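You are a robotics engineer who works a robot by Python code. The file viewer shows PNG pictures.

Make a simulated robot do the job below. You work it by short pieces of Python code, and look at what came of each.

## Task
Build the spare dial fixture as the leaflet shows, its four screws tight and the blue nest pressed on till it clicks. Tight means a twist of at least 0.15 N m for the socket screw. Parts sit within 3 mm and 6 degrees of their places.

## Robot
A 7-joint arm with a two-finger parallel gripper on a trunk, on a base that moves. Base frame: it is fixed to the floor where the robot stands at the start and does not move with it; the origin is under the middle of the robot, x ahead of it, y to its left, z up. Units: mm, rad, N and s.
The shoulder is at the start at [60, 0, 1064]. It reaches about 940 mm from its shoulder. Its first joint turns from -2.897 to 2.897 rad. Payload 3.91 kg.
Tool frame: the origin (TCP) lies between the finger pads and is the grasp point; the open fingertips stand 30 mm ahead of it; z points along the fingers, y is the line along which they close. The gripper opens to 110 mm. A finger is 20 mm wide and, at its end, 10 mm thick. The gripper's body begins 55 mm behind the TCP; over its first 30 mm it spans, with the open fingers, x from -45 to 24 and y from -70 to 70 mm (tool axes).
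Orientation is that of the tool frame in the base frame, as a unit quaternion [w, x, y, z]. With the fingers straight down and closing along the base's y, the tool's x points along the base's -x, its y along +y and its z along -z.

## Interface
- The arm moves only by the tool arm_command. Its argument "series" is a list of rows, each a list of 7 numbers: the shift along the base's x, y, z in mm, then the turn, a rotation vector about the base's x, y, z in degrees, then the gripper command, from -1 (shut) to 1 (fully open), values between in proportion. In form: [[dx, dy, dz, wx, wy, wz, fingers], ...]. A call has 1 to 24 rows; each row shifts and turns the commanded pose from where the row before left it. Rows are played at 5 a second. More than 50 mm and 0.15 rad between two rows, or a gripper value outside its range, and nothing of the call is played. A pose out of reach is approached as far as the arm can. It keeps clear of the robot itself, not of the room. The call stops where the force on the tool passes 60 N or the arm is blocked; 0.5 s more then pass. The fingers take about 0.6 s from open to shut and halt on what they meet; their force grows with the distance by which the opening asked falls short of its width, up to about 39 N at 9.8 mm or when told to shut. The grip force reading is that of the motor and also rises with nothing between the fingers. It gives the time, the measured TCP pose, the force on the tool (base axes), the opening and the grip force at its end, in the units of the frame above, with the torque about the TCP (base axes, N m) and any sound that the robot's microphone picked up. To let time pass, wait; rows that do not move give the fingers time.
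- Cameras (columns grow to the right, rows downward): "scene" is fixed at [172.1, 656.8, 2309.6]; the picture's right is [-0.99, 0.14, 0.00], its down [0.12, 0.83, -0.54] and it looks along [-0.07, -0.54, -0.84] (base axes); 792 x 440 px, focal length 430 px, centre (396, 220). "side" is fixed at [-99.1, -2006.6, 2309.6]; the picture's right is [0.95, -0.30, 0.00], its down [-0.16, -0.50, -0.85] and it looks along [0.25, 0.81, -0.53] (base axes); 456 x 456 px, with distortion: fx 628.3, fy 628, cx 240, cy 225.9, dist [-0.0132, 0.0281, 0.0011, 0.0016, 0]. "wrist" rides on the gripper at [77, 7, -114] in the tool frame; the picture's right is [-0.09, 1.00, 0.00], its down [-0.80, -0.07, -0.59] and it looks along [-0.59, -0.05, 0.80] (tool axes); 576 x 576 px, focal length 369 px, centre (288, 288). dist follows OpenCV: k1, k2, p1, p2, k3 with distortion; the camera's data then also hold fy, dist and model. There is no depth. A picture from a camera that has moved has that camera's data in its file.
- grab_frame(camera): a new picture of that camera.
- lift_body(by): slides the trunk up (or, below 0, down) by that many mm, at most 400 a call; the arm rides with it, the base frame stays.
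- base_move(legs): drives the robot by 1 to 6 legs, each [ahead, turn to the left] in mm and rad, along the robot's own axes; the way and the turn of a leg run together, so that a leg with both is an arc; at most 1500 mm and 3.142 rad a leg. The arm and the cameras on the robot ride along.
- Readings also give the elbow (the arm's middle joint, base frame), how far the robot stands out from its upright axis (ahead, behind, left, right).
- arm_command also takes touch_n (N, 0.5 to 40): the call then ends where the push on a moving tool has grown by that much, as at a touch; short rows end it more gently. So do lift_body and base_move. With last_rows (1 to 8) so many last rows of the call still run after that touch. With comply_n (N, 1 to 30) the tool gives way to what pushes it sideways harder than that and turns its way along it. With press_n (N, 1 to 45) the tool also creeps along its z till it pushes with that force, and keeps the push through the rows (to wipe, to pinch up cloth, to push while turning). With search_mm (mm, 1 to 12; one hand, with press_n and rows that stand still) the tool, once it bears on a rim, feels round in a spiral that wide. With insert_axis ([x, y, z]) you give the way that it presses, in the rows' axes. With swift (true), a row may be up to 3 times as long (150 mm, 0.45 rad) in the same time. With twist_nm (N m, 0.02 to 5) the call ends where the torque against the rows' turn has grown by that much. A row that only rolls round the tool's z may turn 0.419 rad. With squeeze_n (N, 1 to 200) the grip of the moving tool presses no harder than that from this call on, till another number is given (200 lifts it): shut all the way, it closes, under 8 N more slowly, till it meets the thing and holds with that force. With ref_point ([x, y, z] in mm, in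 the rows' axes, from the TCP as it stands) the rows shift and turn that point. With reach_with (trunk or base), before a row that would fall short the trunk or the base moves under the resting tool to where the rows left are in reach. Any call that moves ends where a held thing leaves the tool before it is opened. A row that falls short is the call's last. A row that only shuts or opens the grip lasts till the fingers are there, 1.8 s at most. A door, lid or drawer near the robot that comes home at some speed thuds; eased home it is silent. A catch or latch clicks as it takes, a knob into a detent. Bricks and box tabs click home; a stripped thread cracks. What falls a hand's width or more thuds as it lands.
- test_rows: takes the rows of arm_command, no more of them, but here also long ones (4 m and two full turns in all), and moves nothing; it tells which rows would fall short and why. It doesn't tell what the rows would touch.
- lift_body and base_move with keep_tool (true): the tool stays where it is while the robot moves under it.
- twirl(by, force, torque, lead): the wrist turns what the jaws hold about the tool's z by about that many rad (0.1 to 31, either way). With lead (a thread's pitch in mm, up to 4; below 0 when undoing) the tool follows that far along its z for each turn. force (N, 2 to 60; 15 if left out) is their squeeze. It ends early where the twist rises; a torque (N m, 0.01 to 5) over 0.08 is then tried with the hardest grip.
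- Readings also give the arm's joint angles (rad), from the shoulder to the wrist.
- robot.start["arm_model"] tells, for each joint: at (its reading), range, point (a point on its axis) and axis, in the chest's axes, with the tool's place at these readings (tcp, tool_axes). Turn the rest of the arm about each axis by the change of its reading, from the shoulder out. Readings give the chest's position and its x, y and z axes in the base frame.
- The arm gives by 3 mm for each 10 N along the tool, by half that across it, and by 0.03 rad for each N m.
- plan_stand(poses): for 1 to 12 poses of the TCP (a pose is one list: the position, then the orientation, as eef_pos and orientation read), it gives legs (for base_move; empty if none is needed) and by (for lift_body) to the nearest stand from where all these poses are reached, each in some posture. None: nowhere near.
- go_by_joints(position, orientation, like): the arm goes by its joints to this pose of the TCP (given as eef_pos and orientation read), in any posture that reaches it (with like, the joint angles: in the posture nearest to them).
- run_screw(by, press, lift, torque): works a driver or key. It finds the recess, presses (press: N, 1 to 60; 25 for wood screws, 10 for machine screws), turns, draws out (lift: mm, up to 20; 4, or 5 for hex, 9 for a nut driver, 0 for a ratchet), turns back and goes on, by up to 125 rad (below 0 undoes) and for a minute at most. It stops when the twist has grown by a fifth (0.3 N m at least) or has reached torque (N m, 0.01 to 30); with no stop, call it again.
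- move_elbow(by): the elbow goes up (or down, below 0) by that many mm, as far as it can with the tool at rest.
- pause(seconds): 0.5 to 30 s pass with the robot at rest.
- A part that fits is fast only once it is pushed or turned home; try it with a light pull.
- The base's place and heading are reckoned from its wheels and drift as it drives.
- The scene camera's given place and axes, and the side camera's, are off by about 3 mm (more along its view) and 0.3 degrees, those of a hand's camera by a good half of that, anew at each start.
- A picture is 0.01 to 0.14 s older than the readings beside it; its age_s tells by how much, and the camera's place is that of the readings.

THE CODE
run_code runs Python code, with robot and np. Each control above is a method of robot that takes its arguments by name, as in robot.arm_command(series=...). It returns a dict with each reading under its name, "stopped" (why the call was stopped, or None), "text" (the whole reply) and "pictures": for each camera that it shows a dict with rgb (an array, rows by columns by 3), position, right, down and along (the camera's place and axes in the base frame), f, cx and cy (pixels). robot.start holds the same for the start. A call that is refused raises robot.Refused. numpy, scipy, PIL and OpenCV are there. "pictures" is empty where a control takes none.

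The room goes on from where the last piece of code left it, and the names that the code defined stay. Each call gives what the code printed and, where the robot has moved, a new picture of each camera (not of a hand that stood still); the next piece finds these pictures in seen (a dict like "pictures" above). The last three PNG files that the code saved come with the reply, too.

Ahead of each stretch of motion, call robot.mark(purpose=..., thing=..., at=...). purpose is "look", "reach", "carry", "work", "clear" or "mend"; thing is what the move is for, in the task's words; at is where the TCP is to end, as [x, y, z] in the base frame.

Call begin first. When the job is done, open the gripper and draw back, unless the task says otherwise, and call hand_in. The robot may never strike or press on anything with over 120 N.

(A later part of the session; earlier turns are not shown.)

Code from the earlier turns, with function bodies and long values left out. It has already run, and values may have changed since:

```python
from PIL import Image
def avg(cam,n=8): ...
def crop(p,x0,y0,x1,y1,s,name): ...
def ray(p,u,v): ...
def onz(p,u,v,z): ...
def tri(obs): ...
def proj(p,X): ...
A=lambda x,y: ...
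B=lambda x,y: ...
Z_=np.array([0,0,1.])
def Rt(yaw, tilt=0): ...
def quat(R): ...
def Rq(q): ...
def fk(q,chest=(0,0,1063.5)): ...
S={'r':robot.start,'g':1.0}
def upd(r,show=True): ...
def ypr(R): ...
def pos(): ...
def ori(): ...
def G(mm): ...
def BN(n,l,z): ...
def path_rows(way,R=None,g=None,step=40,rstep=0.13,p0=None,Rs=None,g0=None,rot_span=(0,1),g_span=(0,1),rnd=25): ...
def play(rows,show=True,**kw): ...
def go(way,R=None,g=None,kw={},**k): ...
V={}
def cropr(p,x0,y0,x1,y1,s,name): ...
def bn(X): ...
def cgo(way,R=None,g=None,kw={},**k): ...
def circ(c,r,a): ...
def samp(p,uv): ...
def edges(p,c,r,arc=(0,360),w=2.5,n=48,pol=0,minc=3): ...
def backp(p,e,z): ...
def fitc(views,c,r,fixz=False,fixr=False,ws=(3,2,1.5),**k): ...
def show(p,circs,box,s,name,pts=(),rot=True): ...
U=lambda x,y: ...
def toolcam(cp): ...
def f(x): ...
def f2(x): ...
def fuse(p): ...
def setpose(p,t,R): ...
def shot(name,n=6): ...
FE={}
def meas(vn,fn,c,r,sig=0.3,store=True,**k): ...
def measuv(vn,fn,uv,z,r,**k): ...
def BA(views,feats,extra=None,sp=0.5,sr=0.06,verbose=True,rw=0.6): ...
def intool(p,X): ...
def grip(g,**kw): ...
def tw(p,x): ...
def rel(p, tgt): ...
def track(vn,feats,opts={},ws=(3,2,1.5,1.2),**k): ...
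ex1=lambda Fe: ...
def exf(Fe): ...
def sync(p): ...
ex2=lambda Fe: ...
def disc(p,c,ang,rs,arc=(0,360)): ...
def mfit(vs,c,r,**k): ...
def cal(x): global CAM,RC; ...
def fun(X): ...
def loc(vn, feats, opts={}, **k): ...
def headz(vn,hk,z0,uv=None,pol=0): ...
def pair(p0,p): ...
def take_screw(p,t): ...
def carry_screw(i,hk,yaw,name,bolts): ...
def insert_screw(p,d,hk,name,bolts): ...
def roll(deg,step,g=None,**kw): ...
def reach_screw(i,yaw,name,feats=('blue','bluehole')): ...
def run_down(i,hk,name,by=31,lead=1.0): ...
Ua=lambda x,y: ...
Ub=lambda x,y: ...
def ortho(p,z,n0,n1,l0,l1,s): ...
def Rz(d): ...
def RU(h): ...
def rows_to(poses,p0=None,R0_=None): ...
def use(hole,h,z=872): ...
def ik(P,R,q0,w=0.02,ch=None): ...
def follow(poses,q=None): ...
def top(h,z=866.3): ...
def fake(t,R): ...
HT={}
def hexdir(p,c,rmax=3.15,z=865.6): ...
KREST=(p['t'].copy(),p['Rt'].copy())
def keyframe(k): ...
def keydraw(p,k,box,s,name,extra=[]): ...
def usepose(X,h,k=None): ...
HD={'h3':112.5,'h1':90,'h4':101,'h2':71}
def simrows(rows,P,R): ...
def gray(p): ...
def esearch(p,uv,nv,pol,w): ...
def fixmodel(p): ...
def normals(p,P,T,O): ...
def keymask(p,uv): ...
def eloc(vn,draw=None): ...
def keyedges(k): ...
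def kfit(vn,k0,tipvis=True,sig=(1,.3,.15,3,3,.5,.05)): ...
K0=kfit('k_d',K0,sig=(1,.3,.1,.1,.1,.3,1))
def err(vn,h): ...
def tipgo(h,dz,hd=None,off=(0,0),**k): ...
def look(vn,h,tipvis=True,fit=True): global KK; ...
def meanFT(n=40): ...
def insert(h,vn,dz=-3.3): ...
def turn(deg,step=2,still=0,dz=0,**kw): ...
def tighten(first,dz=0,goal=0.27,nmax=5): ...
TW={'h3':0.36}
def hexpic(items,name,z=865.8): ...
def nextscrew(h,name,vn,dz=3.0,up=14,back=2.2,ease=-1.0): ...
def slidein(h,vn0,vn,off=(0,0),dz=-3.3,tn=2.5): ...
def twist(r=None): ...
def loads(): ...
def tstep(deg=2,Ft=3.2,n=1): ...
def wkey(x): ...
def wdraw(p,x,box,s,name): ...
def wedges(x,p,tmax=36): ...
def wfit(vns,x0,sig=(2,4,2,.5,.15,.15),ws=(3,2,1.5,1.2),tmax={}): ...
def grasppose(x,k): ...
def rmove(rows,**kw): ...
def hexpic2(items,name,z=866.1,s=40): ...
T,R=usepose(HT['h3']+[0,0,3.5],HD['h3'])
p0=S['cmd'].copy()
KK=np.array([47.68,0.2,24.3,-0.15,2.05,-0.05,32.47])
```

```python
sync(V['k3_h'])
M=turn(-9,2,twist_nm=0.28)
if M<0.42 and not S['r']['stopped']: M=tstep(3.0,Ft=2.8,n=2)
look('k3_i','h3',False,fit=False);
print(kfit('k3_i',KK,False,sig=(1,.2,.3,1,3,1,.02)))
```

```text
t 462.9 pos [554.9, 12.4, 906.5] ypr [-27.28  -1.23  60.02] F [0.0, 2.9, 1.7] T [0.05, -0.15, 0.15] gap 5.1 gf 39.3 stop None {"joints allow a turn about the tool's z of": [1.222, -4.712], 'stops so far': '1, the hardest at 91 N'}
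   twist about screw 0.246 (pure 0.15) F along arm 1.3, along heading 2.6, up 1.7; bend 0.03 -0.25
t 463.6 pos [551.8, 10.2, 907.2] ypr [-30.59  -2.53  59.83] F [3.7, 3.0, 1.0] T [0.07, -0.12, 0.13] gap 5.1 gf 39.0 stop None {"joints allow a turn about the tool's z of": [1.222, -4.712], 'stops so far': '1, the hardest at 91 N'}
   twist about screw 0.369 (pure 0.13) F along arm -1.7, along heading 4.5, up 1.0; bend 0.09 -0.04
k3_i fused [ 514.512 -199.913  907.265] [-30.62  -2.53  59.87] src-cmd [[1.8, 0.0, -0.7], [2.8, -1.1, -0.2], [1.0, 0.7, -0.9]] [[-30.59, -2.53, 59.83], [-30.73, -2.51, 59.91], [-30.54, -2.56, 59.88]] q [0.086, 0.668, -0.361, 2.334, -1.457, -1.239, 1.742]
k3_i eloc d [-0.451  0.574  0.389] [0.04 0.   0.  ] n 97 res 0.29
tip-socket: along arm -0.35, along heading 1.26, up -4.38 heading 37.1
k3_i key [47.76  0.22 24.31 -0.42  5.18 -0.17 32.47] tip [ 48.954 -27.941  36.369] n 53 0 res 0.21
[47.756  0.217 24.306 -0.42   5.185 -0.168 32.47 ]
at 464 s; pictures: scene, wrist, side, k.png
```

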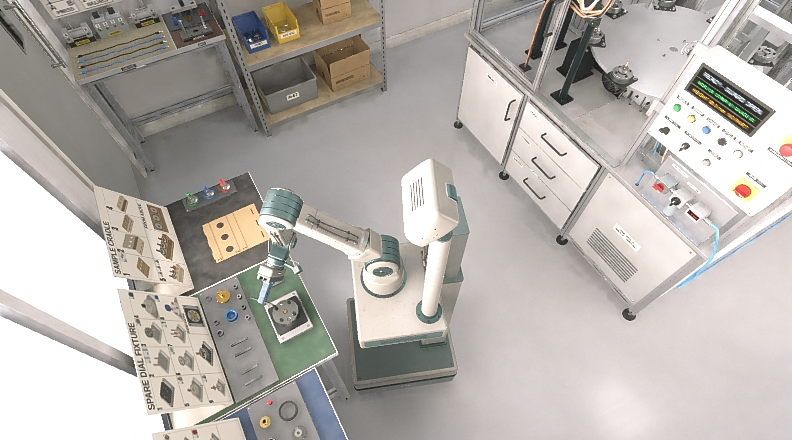

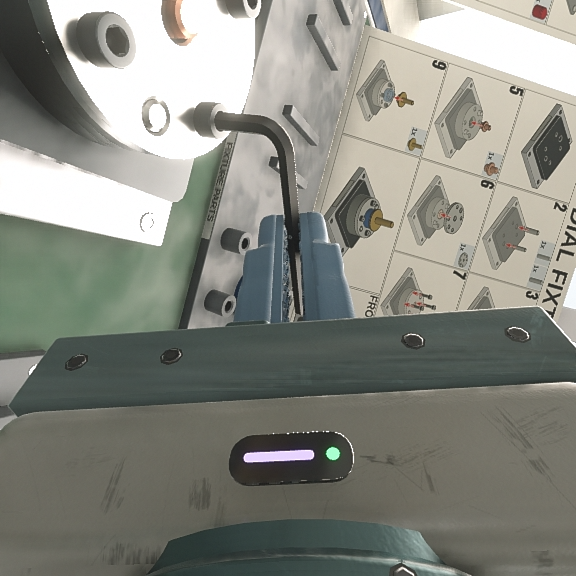

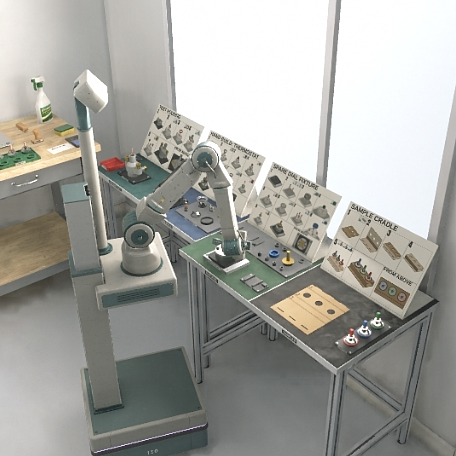

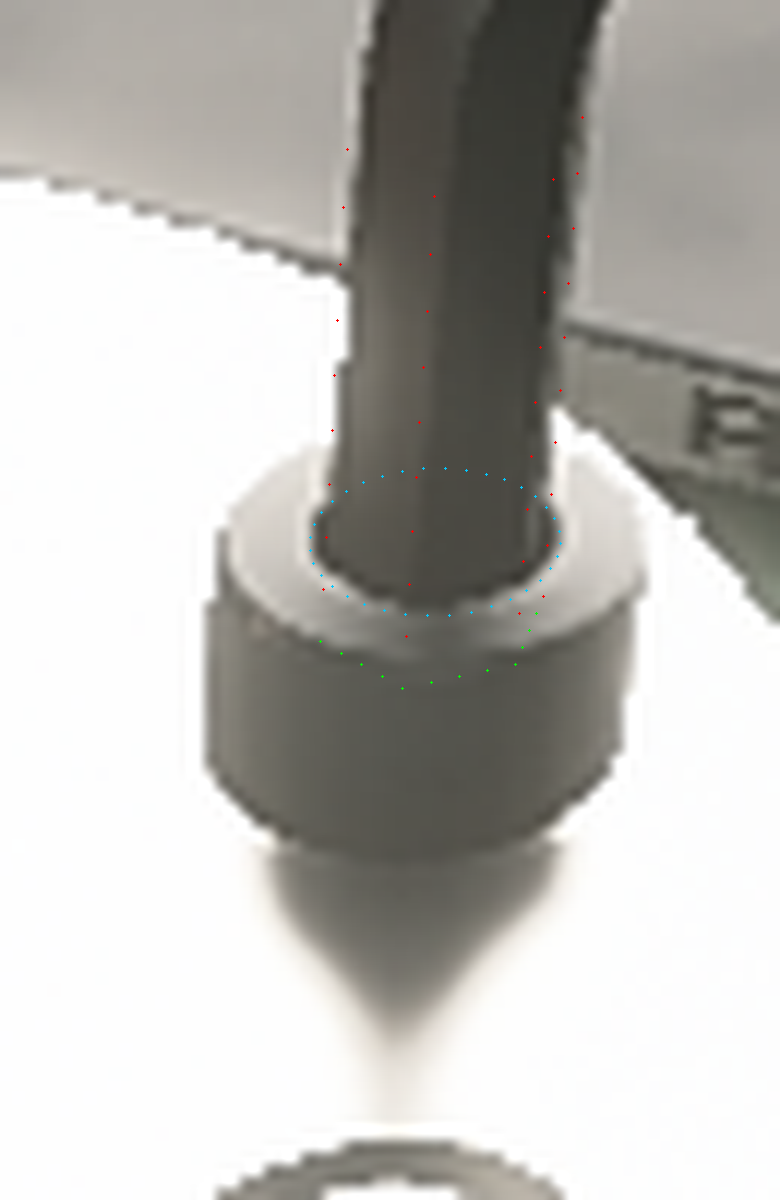

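```python
TW['h3']=0.37
KK=np.array([47.7,0.2,24.3,-0.15,3.9,-0.1,32.47]); sync(V['k3_i'])
robot.mark(purpose='carry',thing='hex key back to its rest',at=KREST[0].tolist())
F,M,ex,hv=loads()
m=rmove([np.r_[0.25*hv, 0.6*hv+2.0*Z_],np.r_[0.25*hv, 0.6*hv+2.0*Z_]])
F,M,ex,hv=loads()
if abs(m)<0.09:
    rmove([np.r_[np.clip(F[:2]/2.5,-1,1),0.5,0,0,0],np.r_[0,0,2,0,0,0],np.r_[0,0,3,0,0,0]])
d=look('k3_j','h3',False,fit=False)
print(kfit('k3_j',KK,True,sig=(.5,.2,.1,.5,1,.3,.02)))
```

```text
t 464.2 pos [554.7, 11.3, 907.4] ypr [-27.07  -1.09  59.99] F [2.7, 0.6, 0.4] T [0.07, -0.14, -0.13] gap 5.1 gf 38.4 stop None {"joints allow a turn about the tool's z of": [1.222, -4.712], 'stops so far': '1, the hardest at 91 N'}
   twist about screw -0.007 (pure -0.13) F along arm -2.1, along heading 1.8, up 0.4; bend -0.04 -0.02
t 465.1 pos [554.7, 11.7, 912.4] ypr [-26.84  -1.03  59.65] F [0.1, 0.5, -1.4] T [-0.02, -0.01, 0.0] gap 5.1 gf 39.0 stop None {"joints allow a turn about the tool's z of": [1.047, -4.712], 'stops so far': '1, the hardest at 91 N'}
   twist about screw 0.021 (pure 0.00) F along arm 0.2, along heading 0.5, up -1.4; bend 0.01 0.04
k3_j fused [ 518.084 -199.93   912.336] [-26.87  -1.13  59.67] src-cmd [[-1.7, -0.7, 0.2], [0.1, -2.2, 0.4], [-2.3, -0.5, -0.1]] [[-26.84, -1.03, 59.65], [-26.92, -1.23, 59.76], [-26.87, -1.13, 59.59]] q [0.084, 0.668, -0.363, 2.283, -1.545, -1.25, 1.805]
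k3_j eloc d [-0.856  0.108 -0.024] [ 0.02  0.01 -0.06] n 95 res 0.28
tip-socket: along arm -0.18, along heading -1.16, up 2.09 heading 40.8
k3_j key [47.88  0.15 24.31 -0.36  4.07 -0.06 32.47] tip [ 48.89  -27.928  37.277] n 58 0 res 0.29
[47.882  0.153 24.306 -0.357  4.071 -0.061 32.47 ]
at 465 s; pictures: scene, wrist, side, k.png
```

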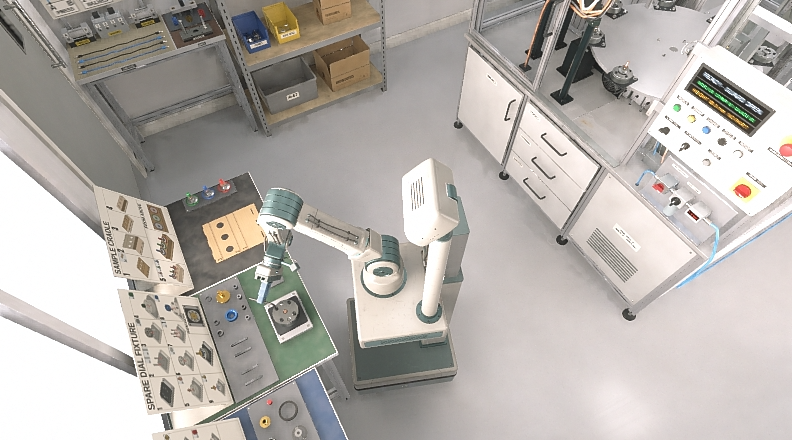

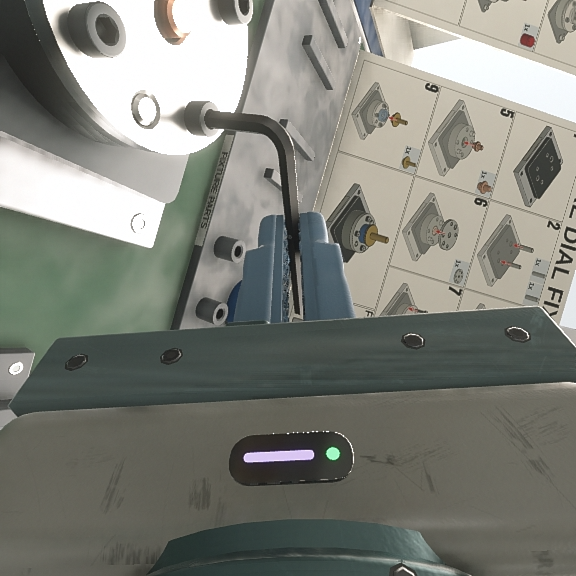

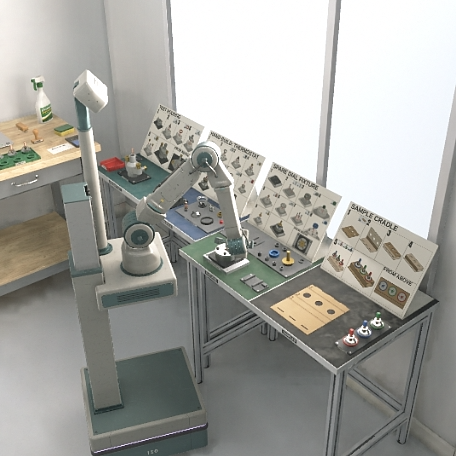

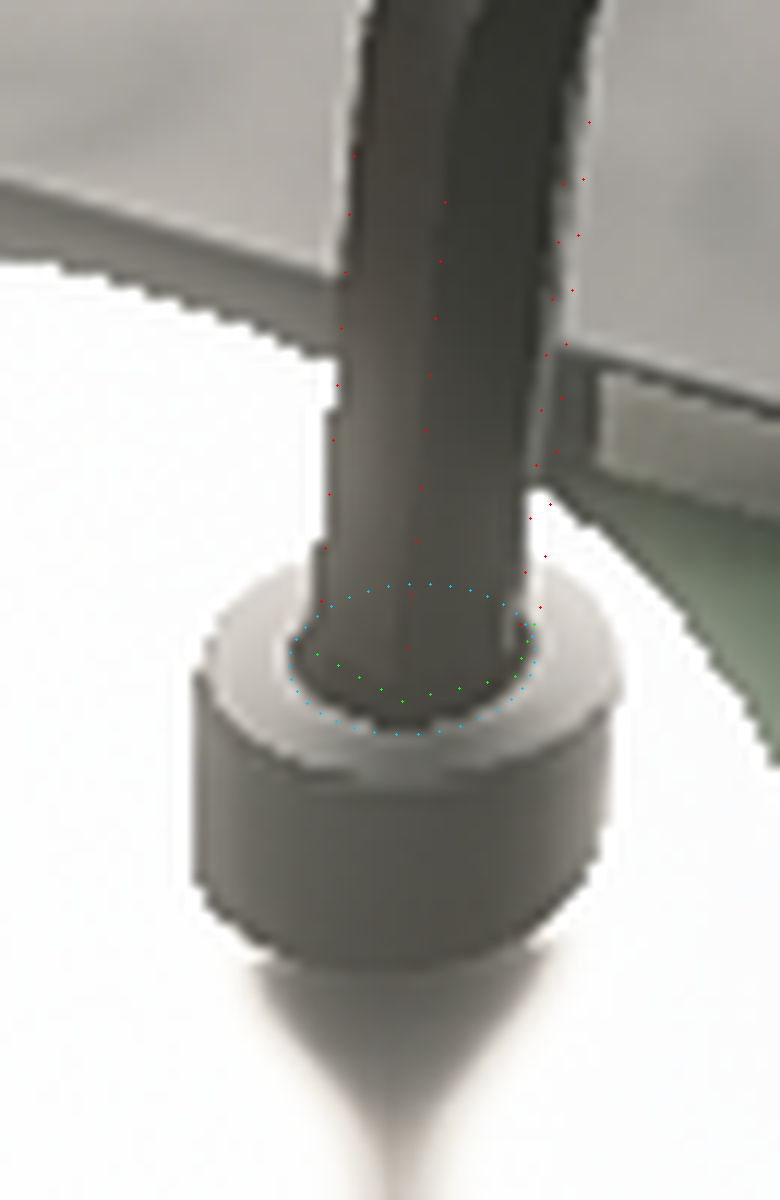

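```python
KK=np.array([47.85,0.2,24.3,-0.3,3.6,-0.06,32.47]); sync(V['k3_j'])
def restpose(k):
    t,R=KREST; o,ex,es,eu,tip=keyframe(K0); W=R@np.array([ex,es,eu]).T; ow=t+R@o
    o2,ex2,es2,eu2,_=keyframe(k); Q=W@np.array([ex2,es2,eu2]); return ow-Q@o2,Q
Tr,Rr=restpose(KK); print(bn(Tr),ypr(Rr))
p0=S['cmd'].copy()
way=[p0+[0,0,22],Tr+[0,0,70],Tr+[0,0,8]]; kwp=dict(rstep=0.14,rot_span=(0.07,0.9),rnd=25,step=30)
rows=path_rows(way,Rr,-1,p0=p0,Rs=S['cR'],**kwp); print(len(rows)); simrows(rows,p0,S['cR'])
print(robot.test_rows(series=rows[:24])['text'])
```

```text
[ 439.435 -319.312  841.49 ] [113.51  -3.16 -30.23]
24
[ 517. -200.  917.] tip [ 500. -152.  873.] end [ 564. -218.  905.] body 884
[ 517. -201.  927.] tip [ 499. -152.  883.] end [ 563. -219.  914.] body 894
[ 512. -207.  931.] tip [ 493. -165.  882.] end [ 561. -222.  922.] body 899
[ 507. -215.  931.] tip [ 486. -179.  878.] end [ 557. -226.  925.] body 901
[ 502. -223.  930.] tip [ 480. -194.  873.] end [ 553. -229.  926.] body 903
[ 497. -231.  928.] tip [ 475. -210.  868.] end [ 549. -233.  927.] body 906
[ 492. -238.  927.] tip [ 470. -226.  864.] end [ 544. -236.  928.] body 910
[ 487. -246.  925.] tip [ 467. -241.  861.] end [ 538. -238.  928.] body 914
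[ 482. -254.  924.] tip [ 464. -257.  859.] end [ 532. -241.  927.] body 920
[ 477. -262.  922.] tip [ 462. -272.  857.] end [ 525. -244.  926.] body 925
[ 472. -270.  921.] tip [ 461. -287.  857.] end [ 518. -247.  924.] body 932
[ 467. -277.  920.] tip [ 460. -302.  857.] end [ 511. -250.  922.] body 939
[ 462. -285.  918.] tip [ 460. -316.  858.] end [ 503. -254.  920.] body 946
[ 457. -293.  917.] tip [ 460. -329.  860.] end [ 494. -258.  917.] body 949
[ 452. -301.  915.] tip [ 461. -341.  862.] end [ 486. -262.  913.] body 943
[ 447. -308.  912.] tip [ 462. -352.  863.] end [ 477. -267.  907.] body 935
[ 443. -314.  906.] tip [ 464. -361.  862.] end [ 470. -271.  899.] body 926
[ 440. -318.  898.] tip [ 468. -366.  860.] end [ 463. -273.  887.] body 914
[ 440. -319.  889.] tip [ 473. -368.  856.] end [ 459. -273.  874.] body 902
[ 439. -319.  879.] tip [ 479. -368.  853.] end [ 455. -273.  861.] body 891
[ 439. -319.  870.] tip [ 483. -366.  849.] end [ 452. -274.  849.] body 881
[ 439. -319.  860.] tip [ 483. -366.  839.] end [ 452. -274.  839.] body 871
[ 439. -319.  853.] tip [ 483. -366.  832.] end [ 452. -274.  832.] body 864
[ 439. -319.  849.] tip [ 483. -366.  828.] end [ 452. -274.  828.] body 860
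every row is in reach
at 465 s; pictures: scene, wrist, side
```

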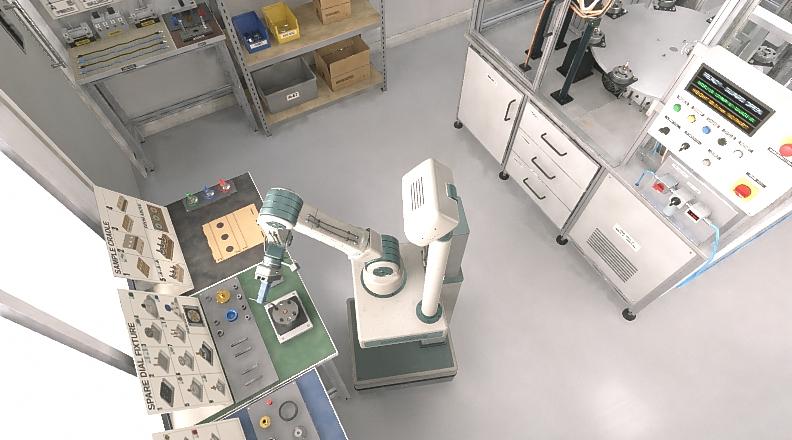

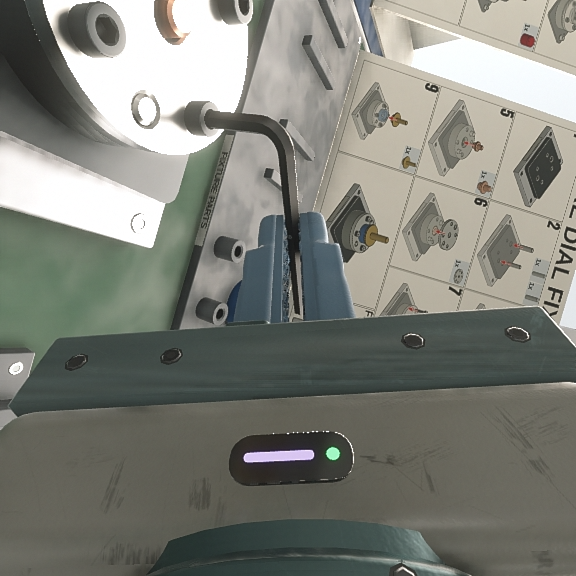

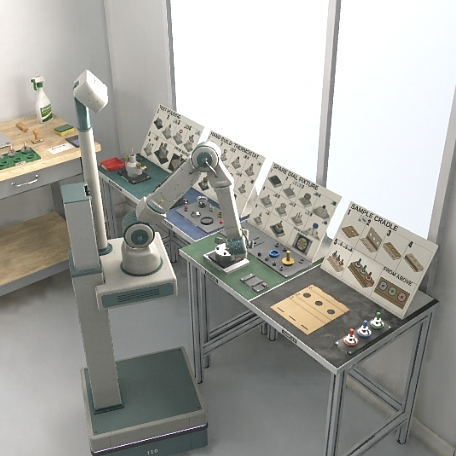

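```python
robot.mark(purpose='carry',thing='hex key back to its rest',at=Tr.tolist())
cgo(way,Rr,-1,**kwp)
p=shot('kb_a',8)
pair_=Image.new('RGB',(1080,1360)); pair_.paste(ortho(V['k_d'],817.2,425,510,-390,-255,8),(0,0)); pair_.paste(ortho(p,817.2,425,510,-390,-255,8),(0,680)); pair_.save('o1.png')
print(kfit('kb_a',KK,True,sig=(.5,.2,.1,1,1,.3,.02)))
```

```text
t 470.4 pos [530.0, -127.4, 849.7] ypr [113.38  -2.89 -29.63] F [-0.6, -0.4, 0.0] T [0.0, 0.0, 0.0] gap 5.1 gf 39.2 stop None {"joints allow a turn about the tool's z of": [4.014, -2.094], 'stops so far': '1, the hardest at 91 N'}
   read-cmd [2.31  1.465 0.21 ] bn [ 442.128 -318.832  849.7  ]
kb_a fused [ 441.501 -319.112  849.509] [113.25  -2.88 -29.69] src-cmd [[2.7, 0.5, 0.2], [2.8, -1.2, -0.1], [0.7, 1.3, -0.0]] [[113.38, -2.89, -29.63], [113.16, -2.85, -29.69], [113.21, -2.89, -29.74]] q [0.253, 0.607, -0.302, 2.339, -1.401, -0.602, -0.972]
kb_a key [47.68  0.2  24.3  -1.1   3.74  0.12 32.47] tip [ 48.715 -27.527  37.931] n 56 4 res 0.1
[47.683  0.205 24.304 -1.104  3.738  0.118 32.47 ]
at 470 s; pictures: scene, wrist, side, o1.png
```

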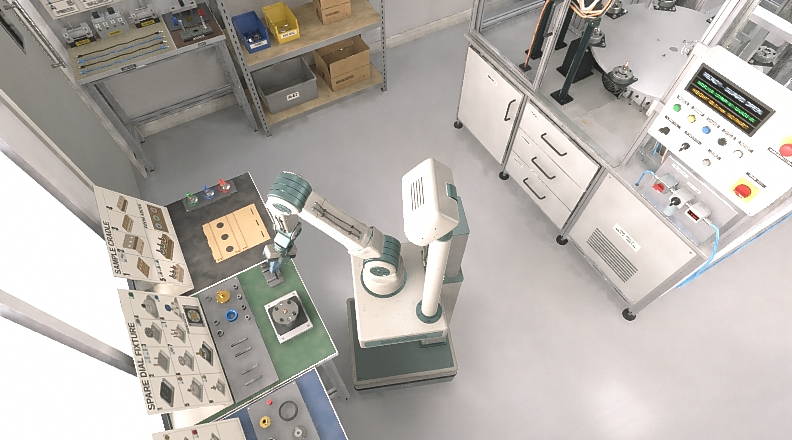

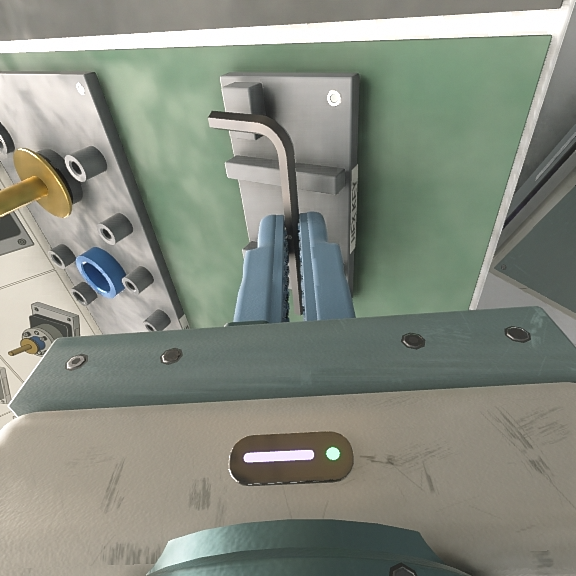

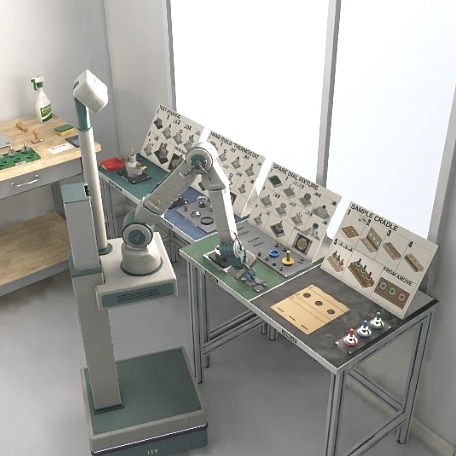

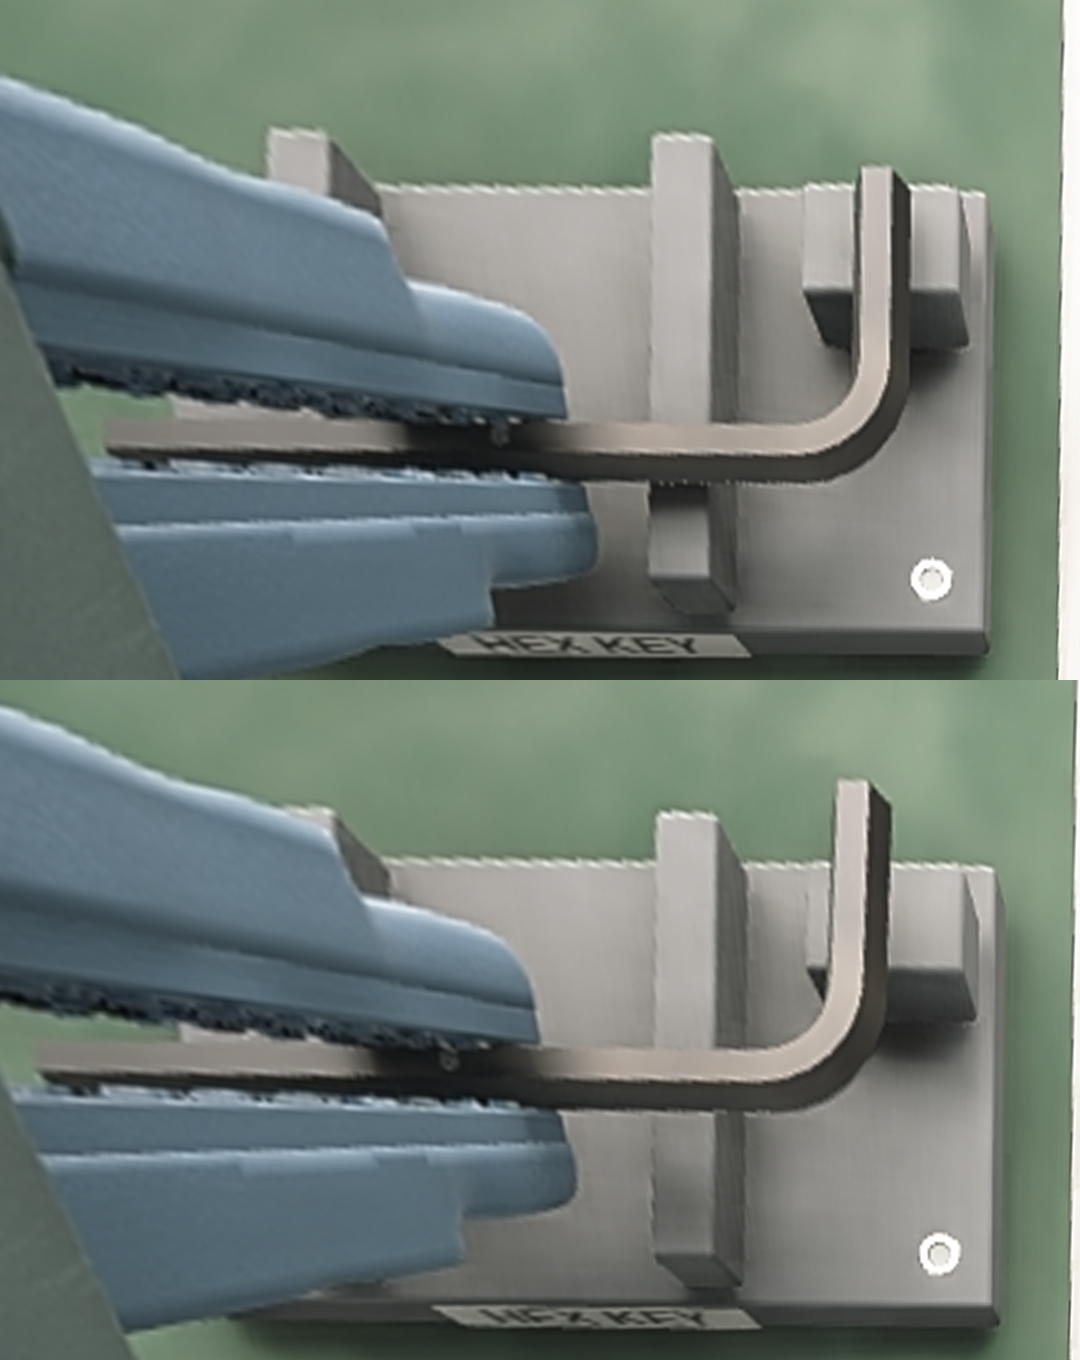

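```python
sync(V['kb_a']); Tt=Tr+BN(0.3,-0.6,0)
rows=path_rows([Tt+[0,0,2.5]],Rr,-1,p0=S['cmd'],Rs=S['cR'],step=4)+[[0,0,-1.3,0,0,0,-1]]*3
r=play(rows,touch_n=2.5); S['cmd']=pos(); S['cR']=Rr
p=shot('kb_b',8)
pair_.paste(ortho(p,817.2,425,510,-390,-255,8),(0,680)); pair_.save('o1.png')
o,ex,es,eu,tip=keyframe(KK); print(bn(tw(p,o)),bn(tw(p,tip)),bn(tw(p,o-92*ex)))
```

```text
t 471.9 pos [528.3, -129.2, 842.7] ypr [113.43  -3.47 -30.52] F [0.4, -0.6, -0.3] T [0.01, 0.02, -0.04] gap 5.1 gf 40.0 stop stopped in row 5: the force on the tool changed by as much as was asked; the commanded pose now lies on the row's line, as far along as the tool got {"joints allow a turn about the tool's z of": [6.283, -2.094], 'stops so far': '1, the hardest at 91 N', 'stopped in row 5': "the force on the tool changed by as much as was asked; the commanded pose now lies on the row's line, as far along as the tool got"}
kb_b fused [ 439.785 -319.569  842.726] [113.39  -3.53 -30.63] src-cmd [[0.0, 0.0, 0.0], [1.5, -0.7, -0.6], [-1.8, 1.5, 0.7]] [[113.43, -3.47, -30.52], [113.36, -3.55, -30.7], [113.38, -3.58, -30.67]] q [0.269, 0.634, -0.298, 2.337, -1.374, -0.634, -1.011]
[ 451.412 -365.883  821.421] [ 483.879 -366.261  821.574] [ 452.479 -273.892  822.062]
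at 472 s; pictures: scene, wrist, side, o1.png
```

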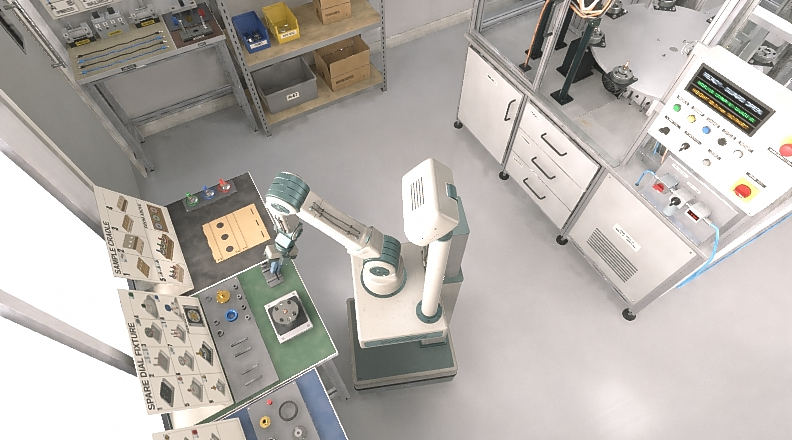

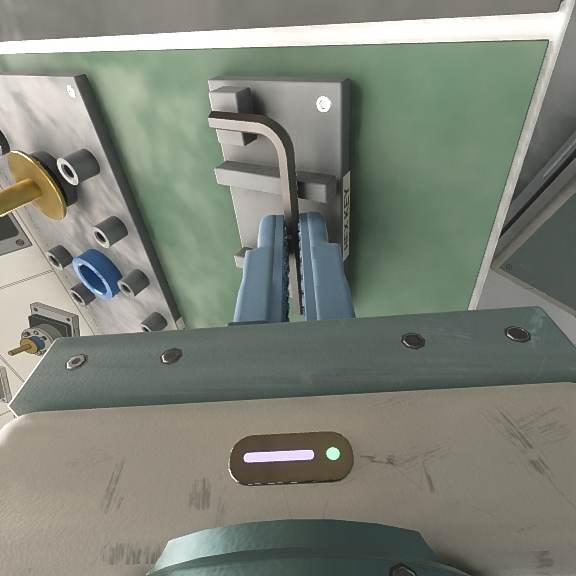

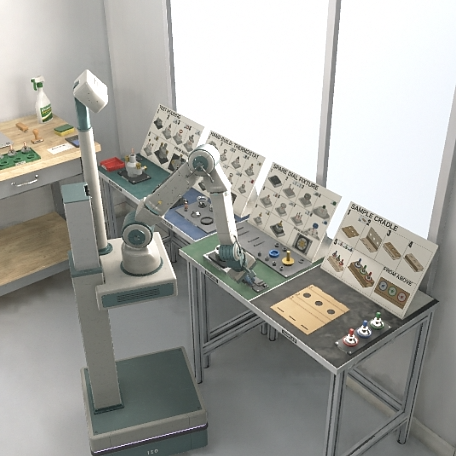

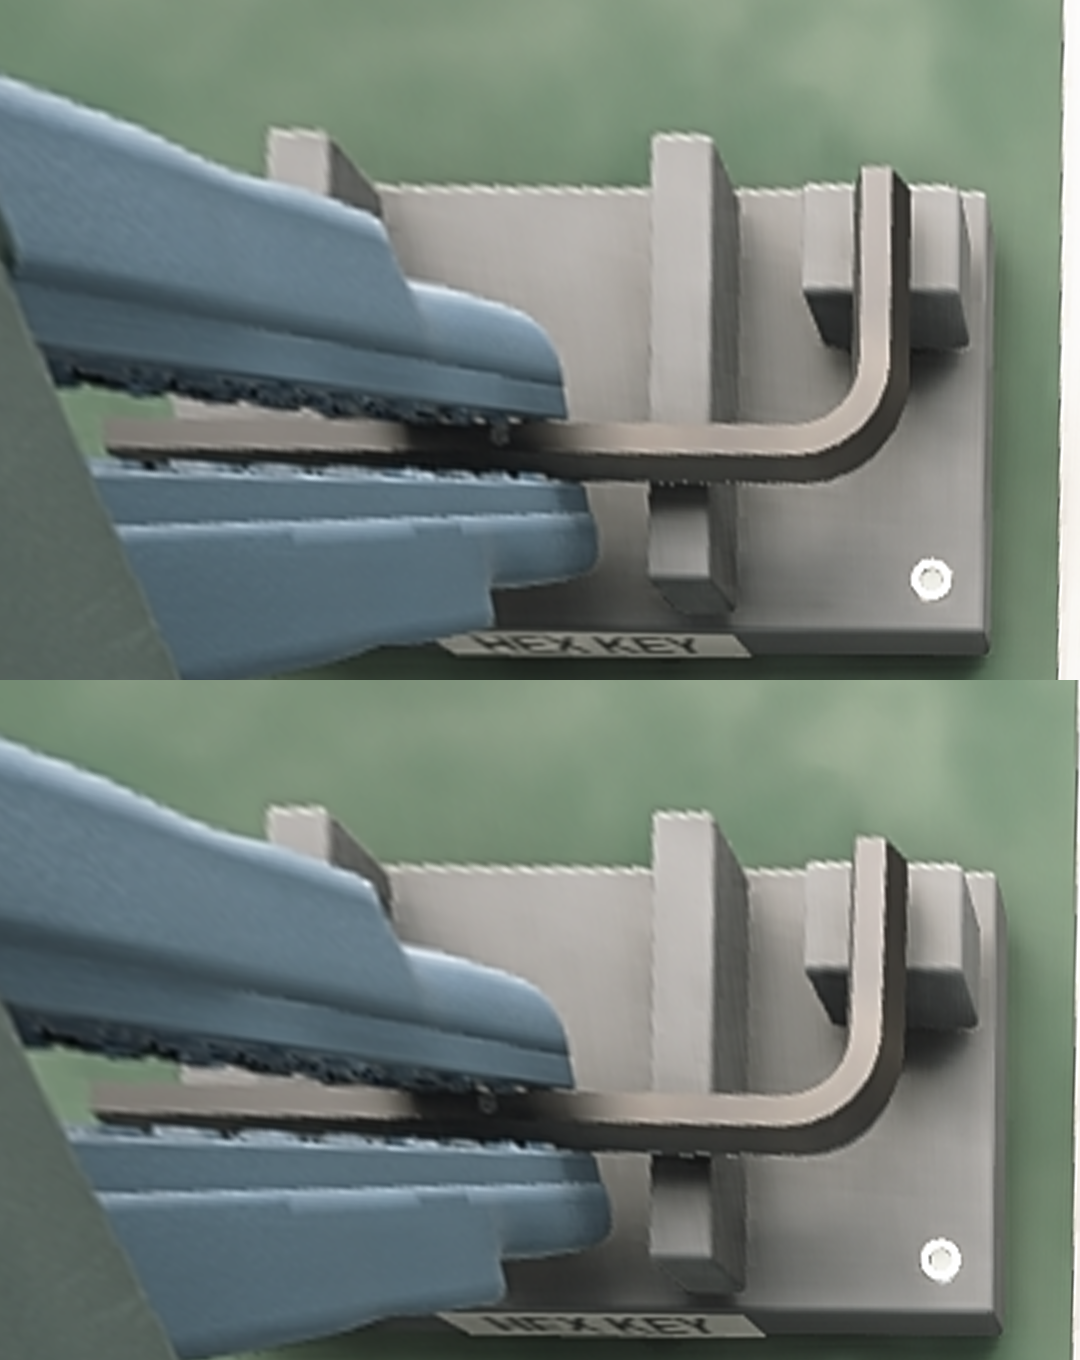

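```python
sync(V['kb_b']); p0=S['cmd'].copy(); zb=-S['cR'][:,2]
robot.mark(purpose='clear',thing='hex key',at=(p0+16*zb).tolist())
grip(G(10.5))
cgo([p0+16*zb],None,G(14),step=9,g_span=(.4,1))
p=shot('kb_c',6); pair_.paste(ortho(p,817.2,425,510,-390,-255,8),(0,680)); pair_.save('o1.png')
CB=FE['blue'][0].copy(); TB=CB*[1,1,0]+[0,0,807.6+3.5+30]
robot.mark(purpose='reach',thing='blue nest',at=TB.tolist())
cgo([S['cmd']+[0,0,40],TB+[0,0,65],TB+[0,0,28]],Rt(22),G(58),rstep=0.148,rot_span=(0.05,.85),g_span=(.15,.8),rnd=35)
p=shot('n_a',10)
c,r=mfit([p],CB,21.6,fixz=True,ws=(5,3,2,1.5))
show(p,[(c,r)],(200,130,390,300),6,'k.png')
```

```text
t 472.8 pos [528.2, -129.2, 842.6] ypr [113.43  -3.47 -30.52] F [0.1, 0.1, -0.7] T [0.01, -0.01, 0.03] gap 10.1 gf 0.1 stop None {'mean force': [1.62, 0.69, 2.62], "joints allow a turn about the tool's z of": [6.283, -2.094], 'stops so far': '1, the hardest at 91 N'}
t 473.7 pos [521.3, -133.3, 855.6] ypr [113.3   -3.57 -30.62] F [-0.3, -0.7, -1.1] T [0.0, 0.0, -0.02] gap 14.3 gf 0.0 stop None {"joints allow a turn about the tool's z of": [4.014, -2.094], 'stops so far': '1, the hardest at 91 N'}
   read-cmd [ 0.334 -0.315 -0.867] bn [ 431.84  -320.993  855.6  ]
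kb_c fused [ 431.634 -320.7    854.749] [113.3   -3.5  -30.61] src-cmd [[0.2, -0.4, -0.9], [0.9, -1.0, -1.7], [-1.2, 1.0, -2.6]] [[113.3, -3.57, -30.62], [113.28, -3.44, -30.59], [113.31, -3.49, -30.63]] q [0.278, 0.592, -0.311, 2.356, -1.426, -0.63, -0.979]
t 477.4 pos [693.4, 32.1, 867.4] ypr [22.37  0.2   0.16] F [1.5, -0.4, 0.2] T [0.0, 0.05, -0.01] gap 57.4 gf 0.1 stop None {"joints allow a turn about the tool's z of": [0.873, -5.585], 'stops so far': '1, the hardest at 91 N'}
   read-cmd [ 0.967 -0.869 -1.7  ] bn [ 653.801 -233.192  867.4  ]
n_a fused [ 654.048 -232.967  867.684] [22.34  0.15  0.2 ] src-cmd [[0.6, -1.2, -1.7], [1.5, -1.6, -1.4], [0.4, -0.0, -1.1]] [[22.37, 0.2, 0.16], [22.29, 0.15, 0.27], [22.34, 0.09, 0.17]] q [-0.618, 1.005, -0.878, 1.604, -2.243, -0.986, 2.187]
[ 658.081 -219.928  821.344] 10.85 0.11 [11]
at 478 s; pictures: scene, wrist, side, o1.png, k.png
```

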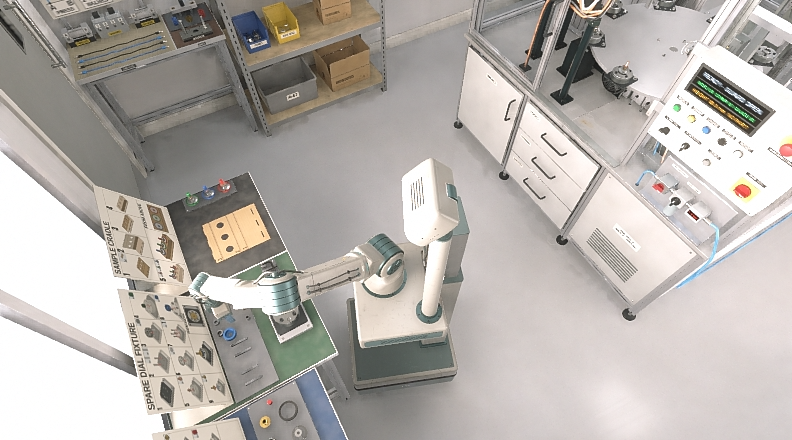

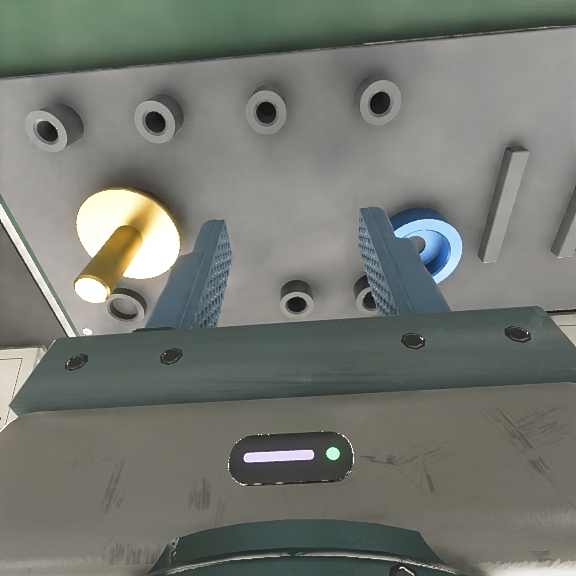

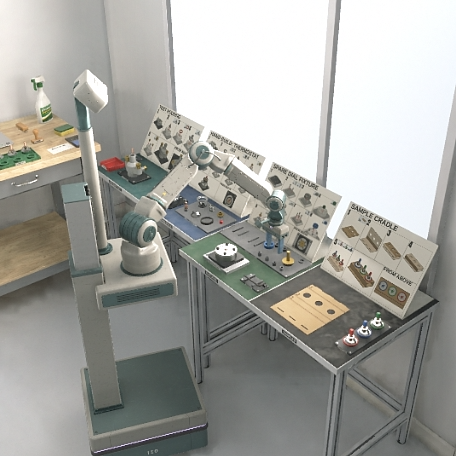

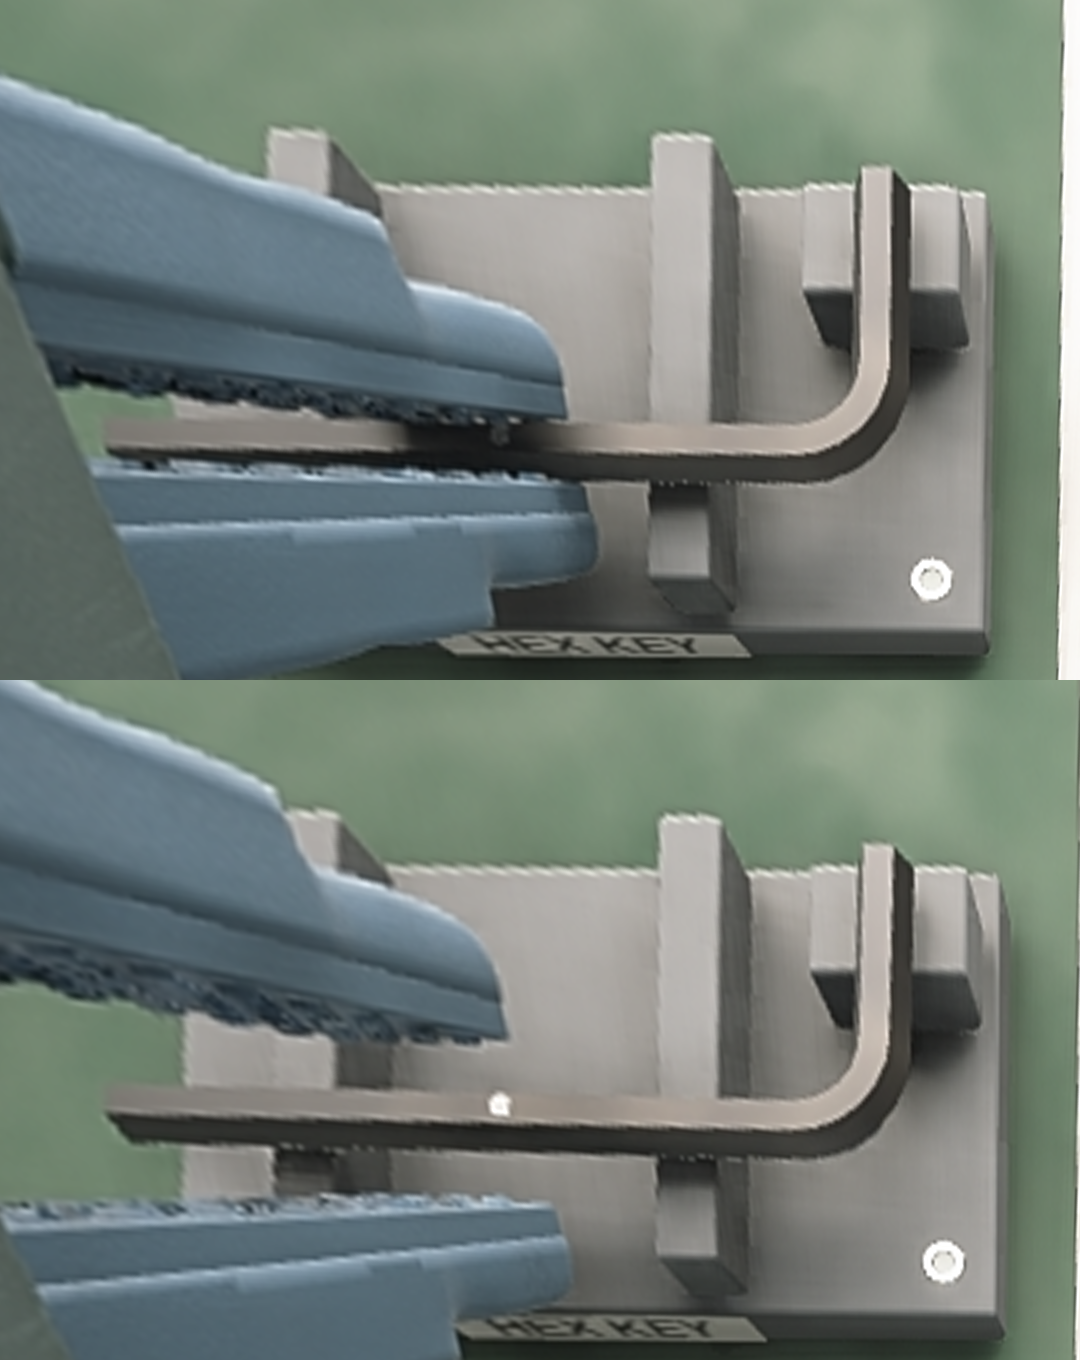

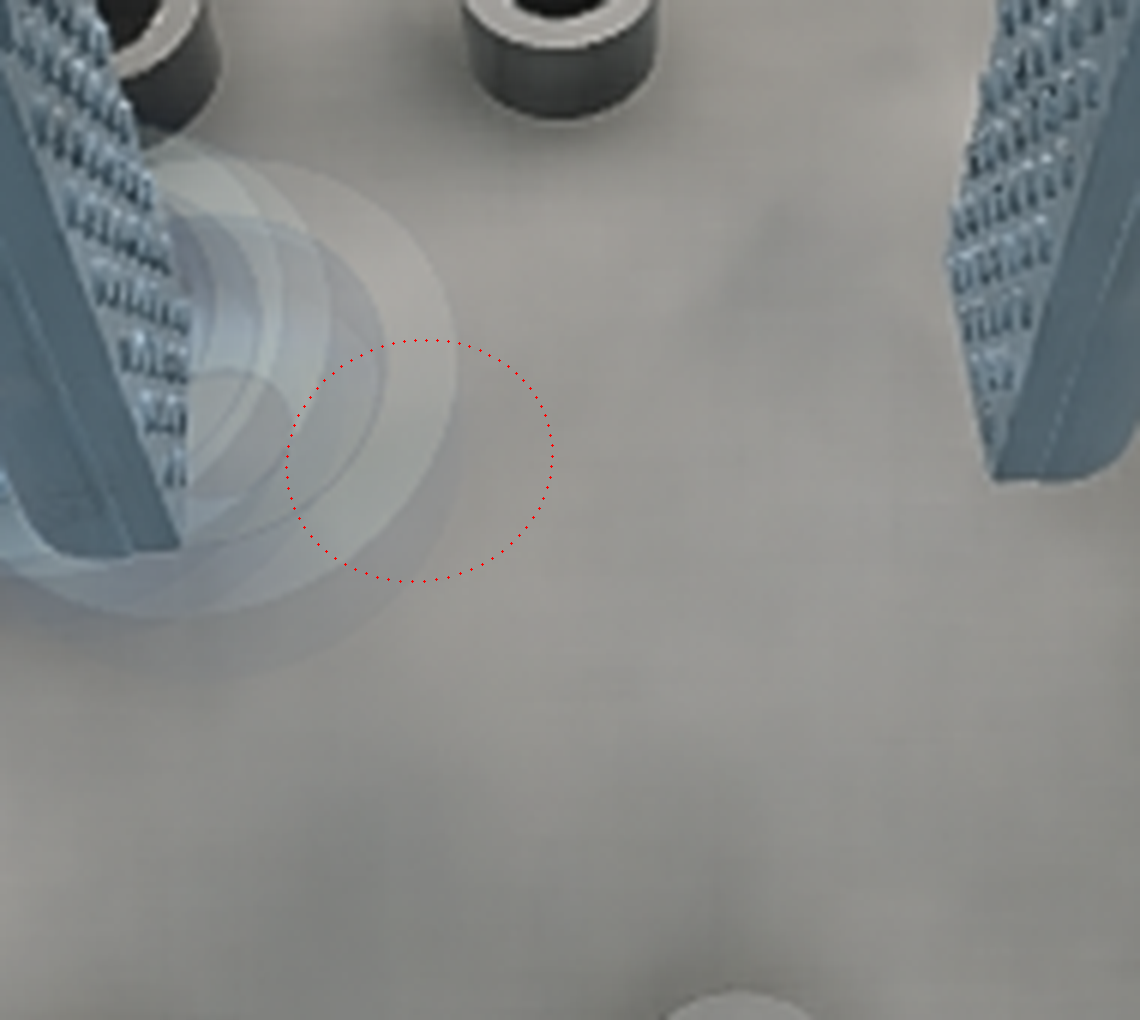

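```python
p=shot('n_b',8); q=shot('n_c',8); print(np.abs(p['rgb'].astype(float)-q['rgb'])[200:290,380:470].mean(), np.abs(p['rgb'].astype(float)-q['rgb'])[100:190,380:470].mean())
g0=onz(p,420,254,821.3); print(bn(g0))
ortho(q,821.3,590,730,-350,-110,5).save('o1.png')
cropr(q,360,190,480,300,9,'k.png')
```

```text
n_b fused [ 654.048 -232.967  867.684] [22.34  0.15  0.2 ] src-cmd [[0.6, -1.2, -1.7], [1.5, -1.6, -1.4], [0.4, -0.0, -1.1]] [[22.37, 0.2, 0.16], [22.29, 0.15, 0.27], [22.34, 0.09, 0.17]] q [-0.618, 1.005, -0.878, 1.604, -2.243, -0.986, 2.187]
n_c fused [ 654.048 -232.967  867.684] [22.34  0.15  0.2 ] src-cmd [[0.6, -1.2, -1.7], [1.5, -1.6, -1.4], [0.4, -0.0, -1.1]] [[22.37, 0.2, 0.16], [22.29, 0.15, 0.27], [22.34, 0.09, 0.17]] q [-0.618, 1.005, -0.878, 1.604, -2.243, -0.986, 2.187]
0.6447325102880659 0.775761316872428
[ 679.894 -168.859  821.3  ]
at 478 s; pictures: o1.png, k.png
```

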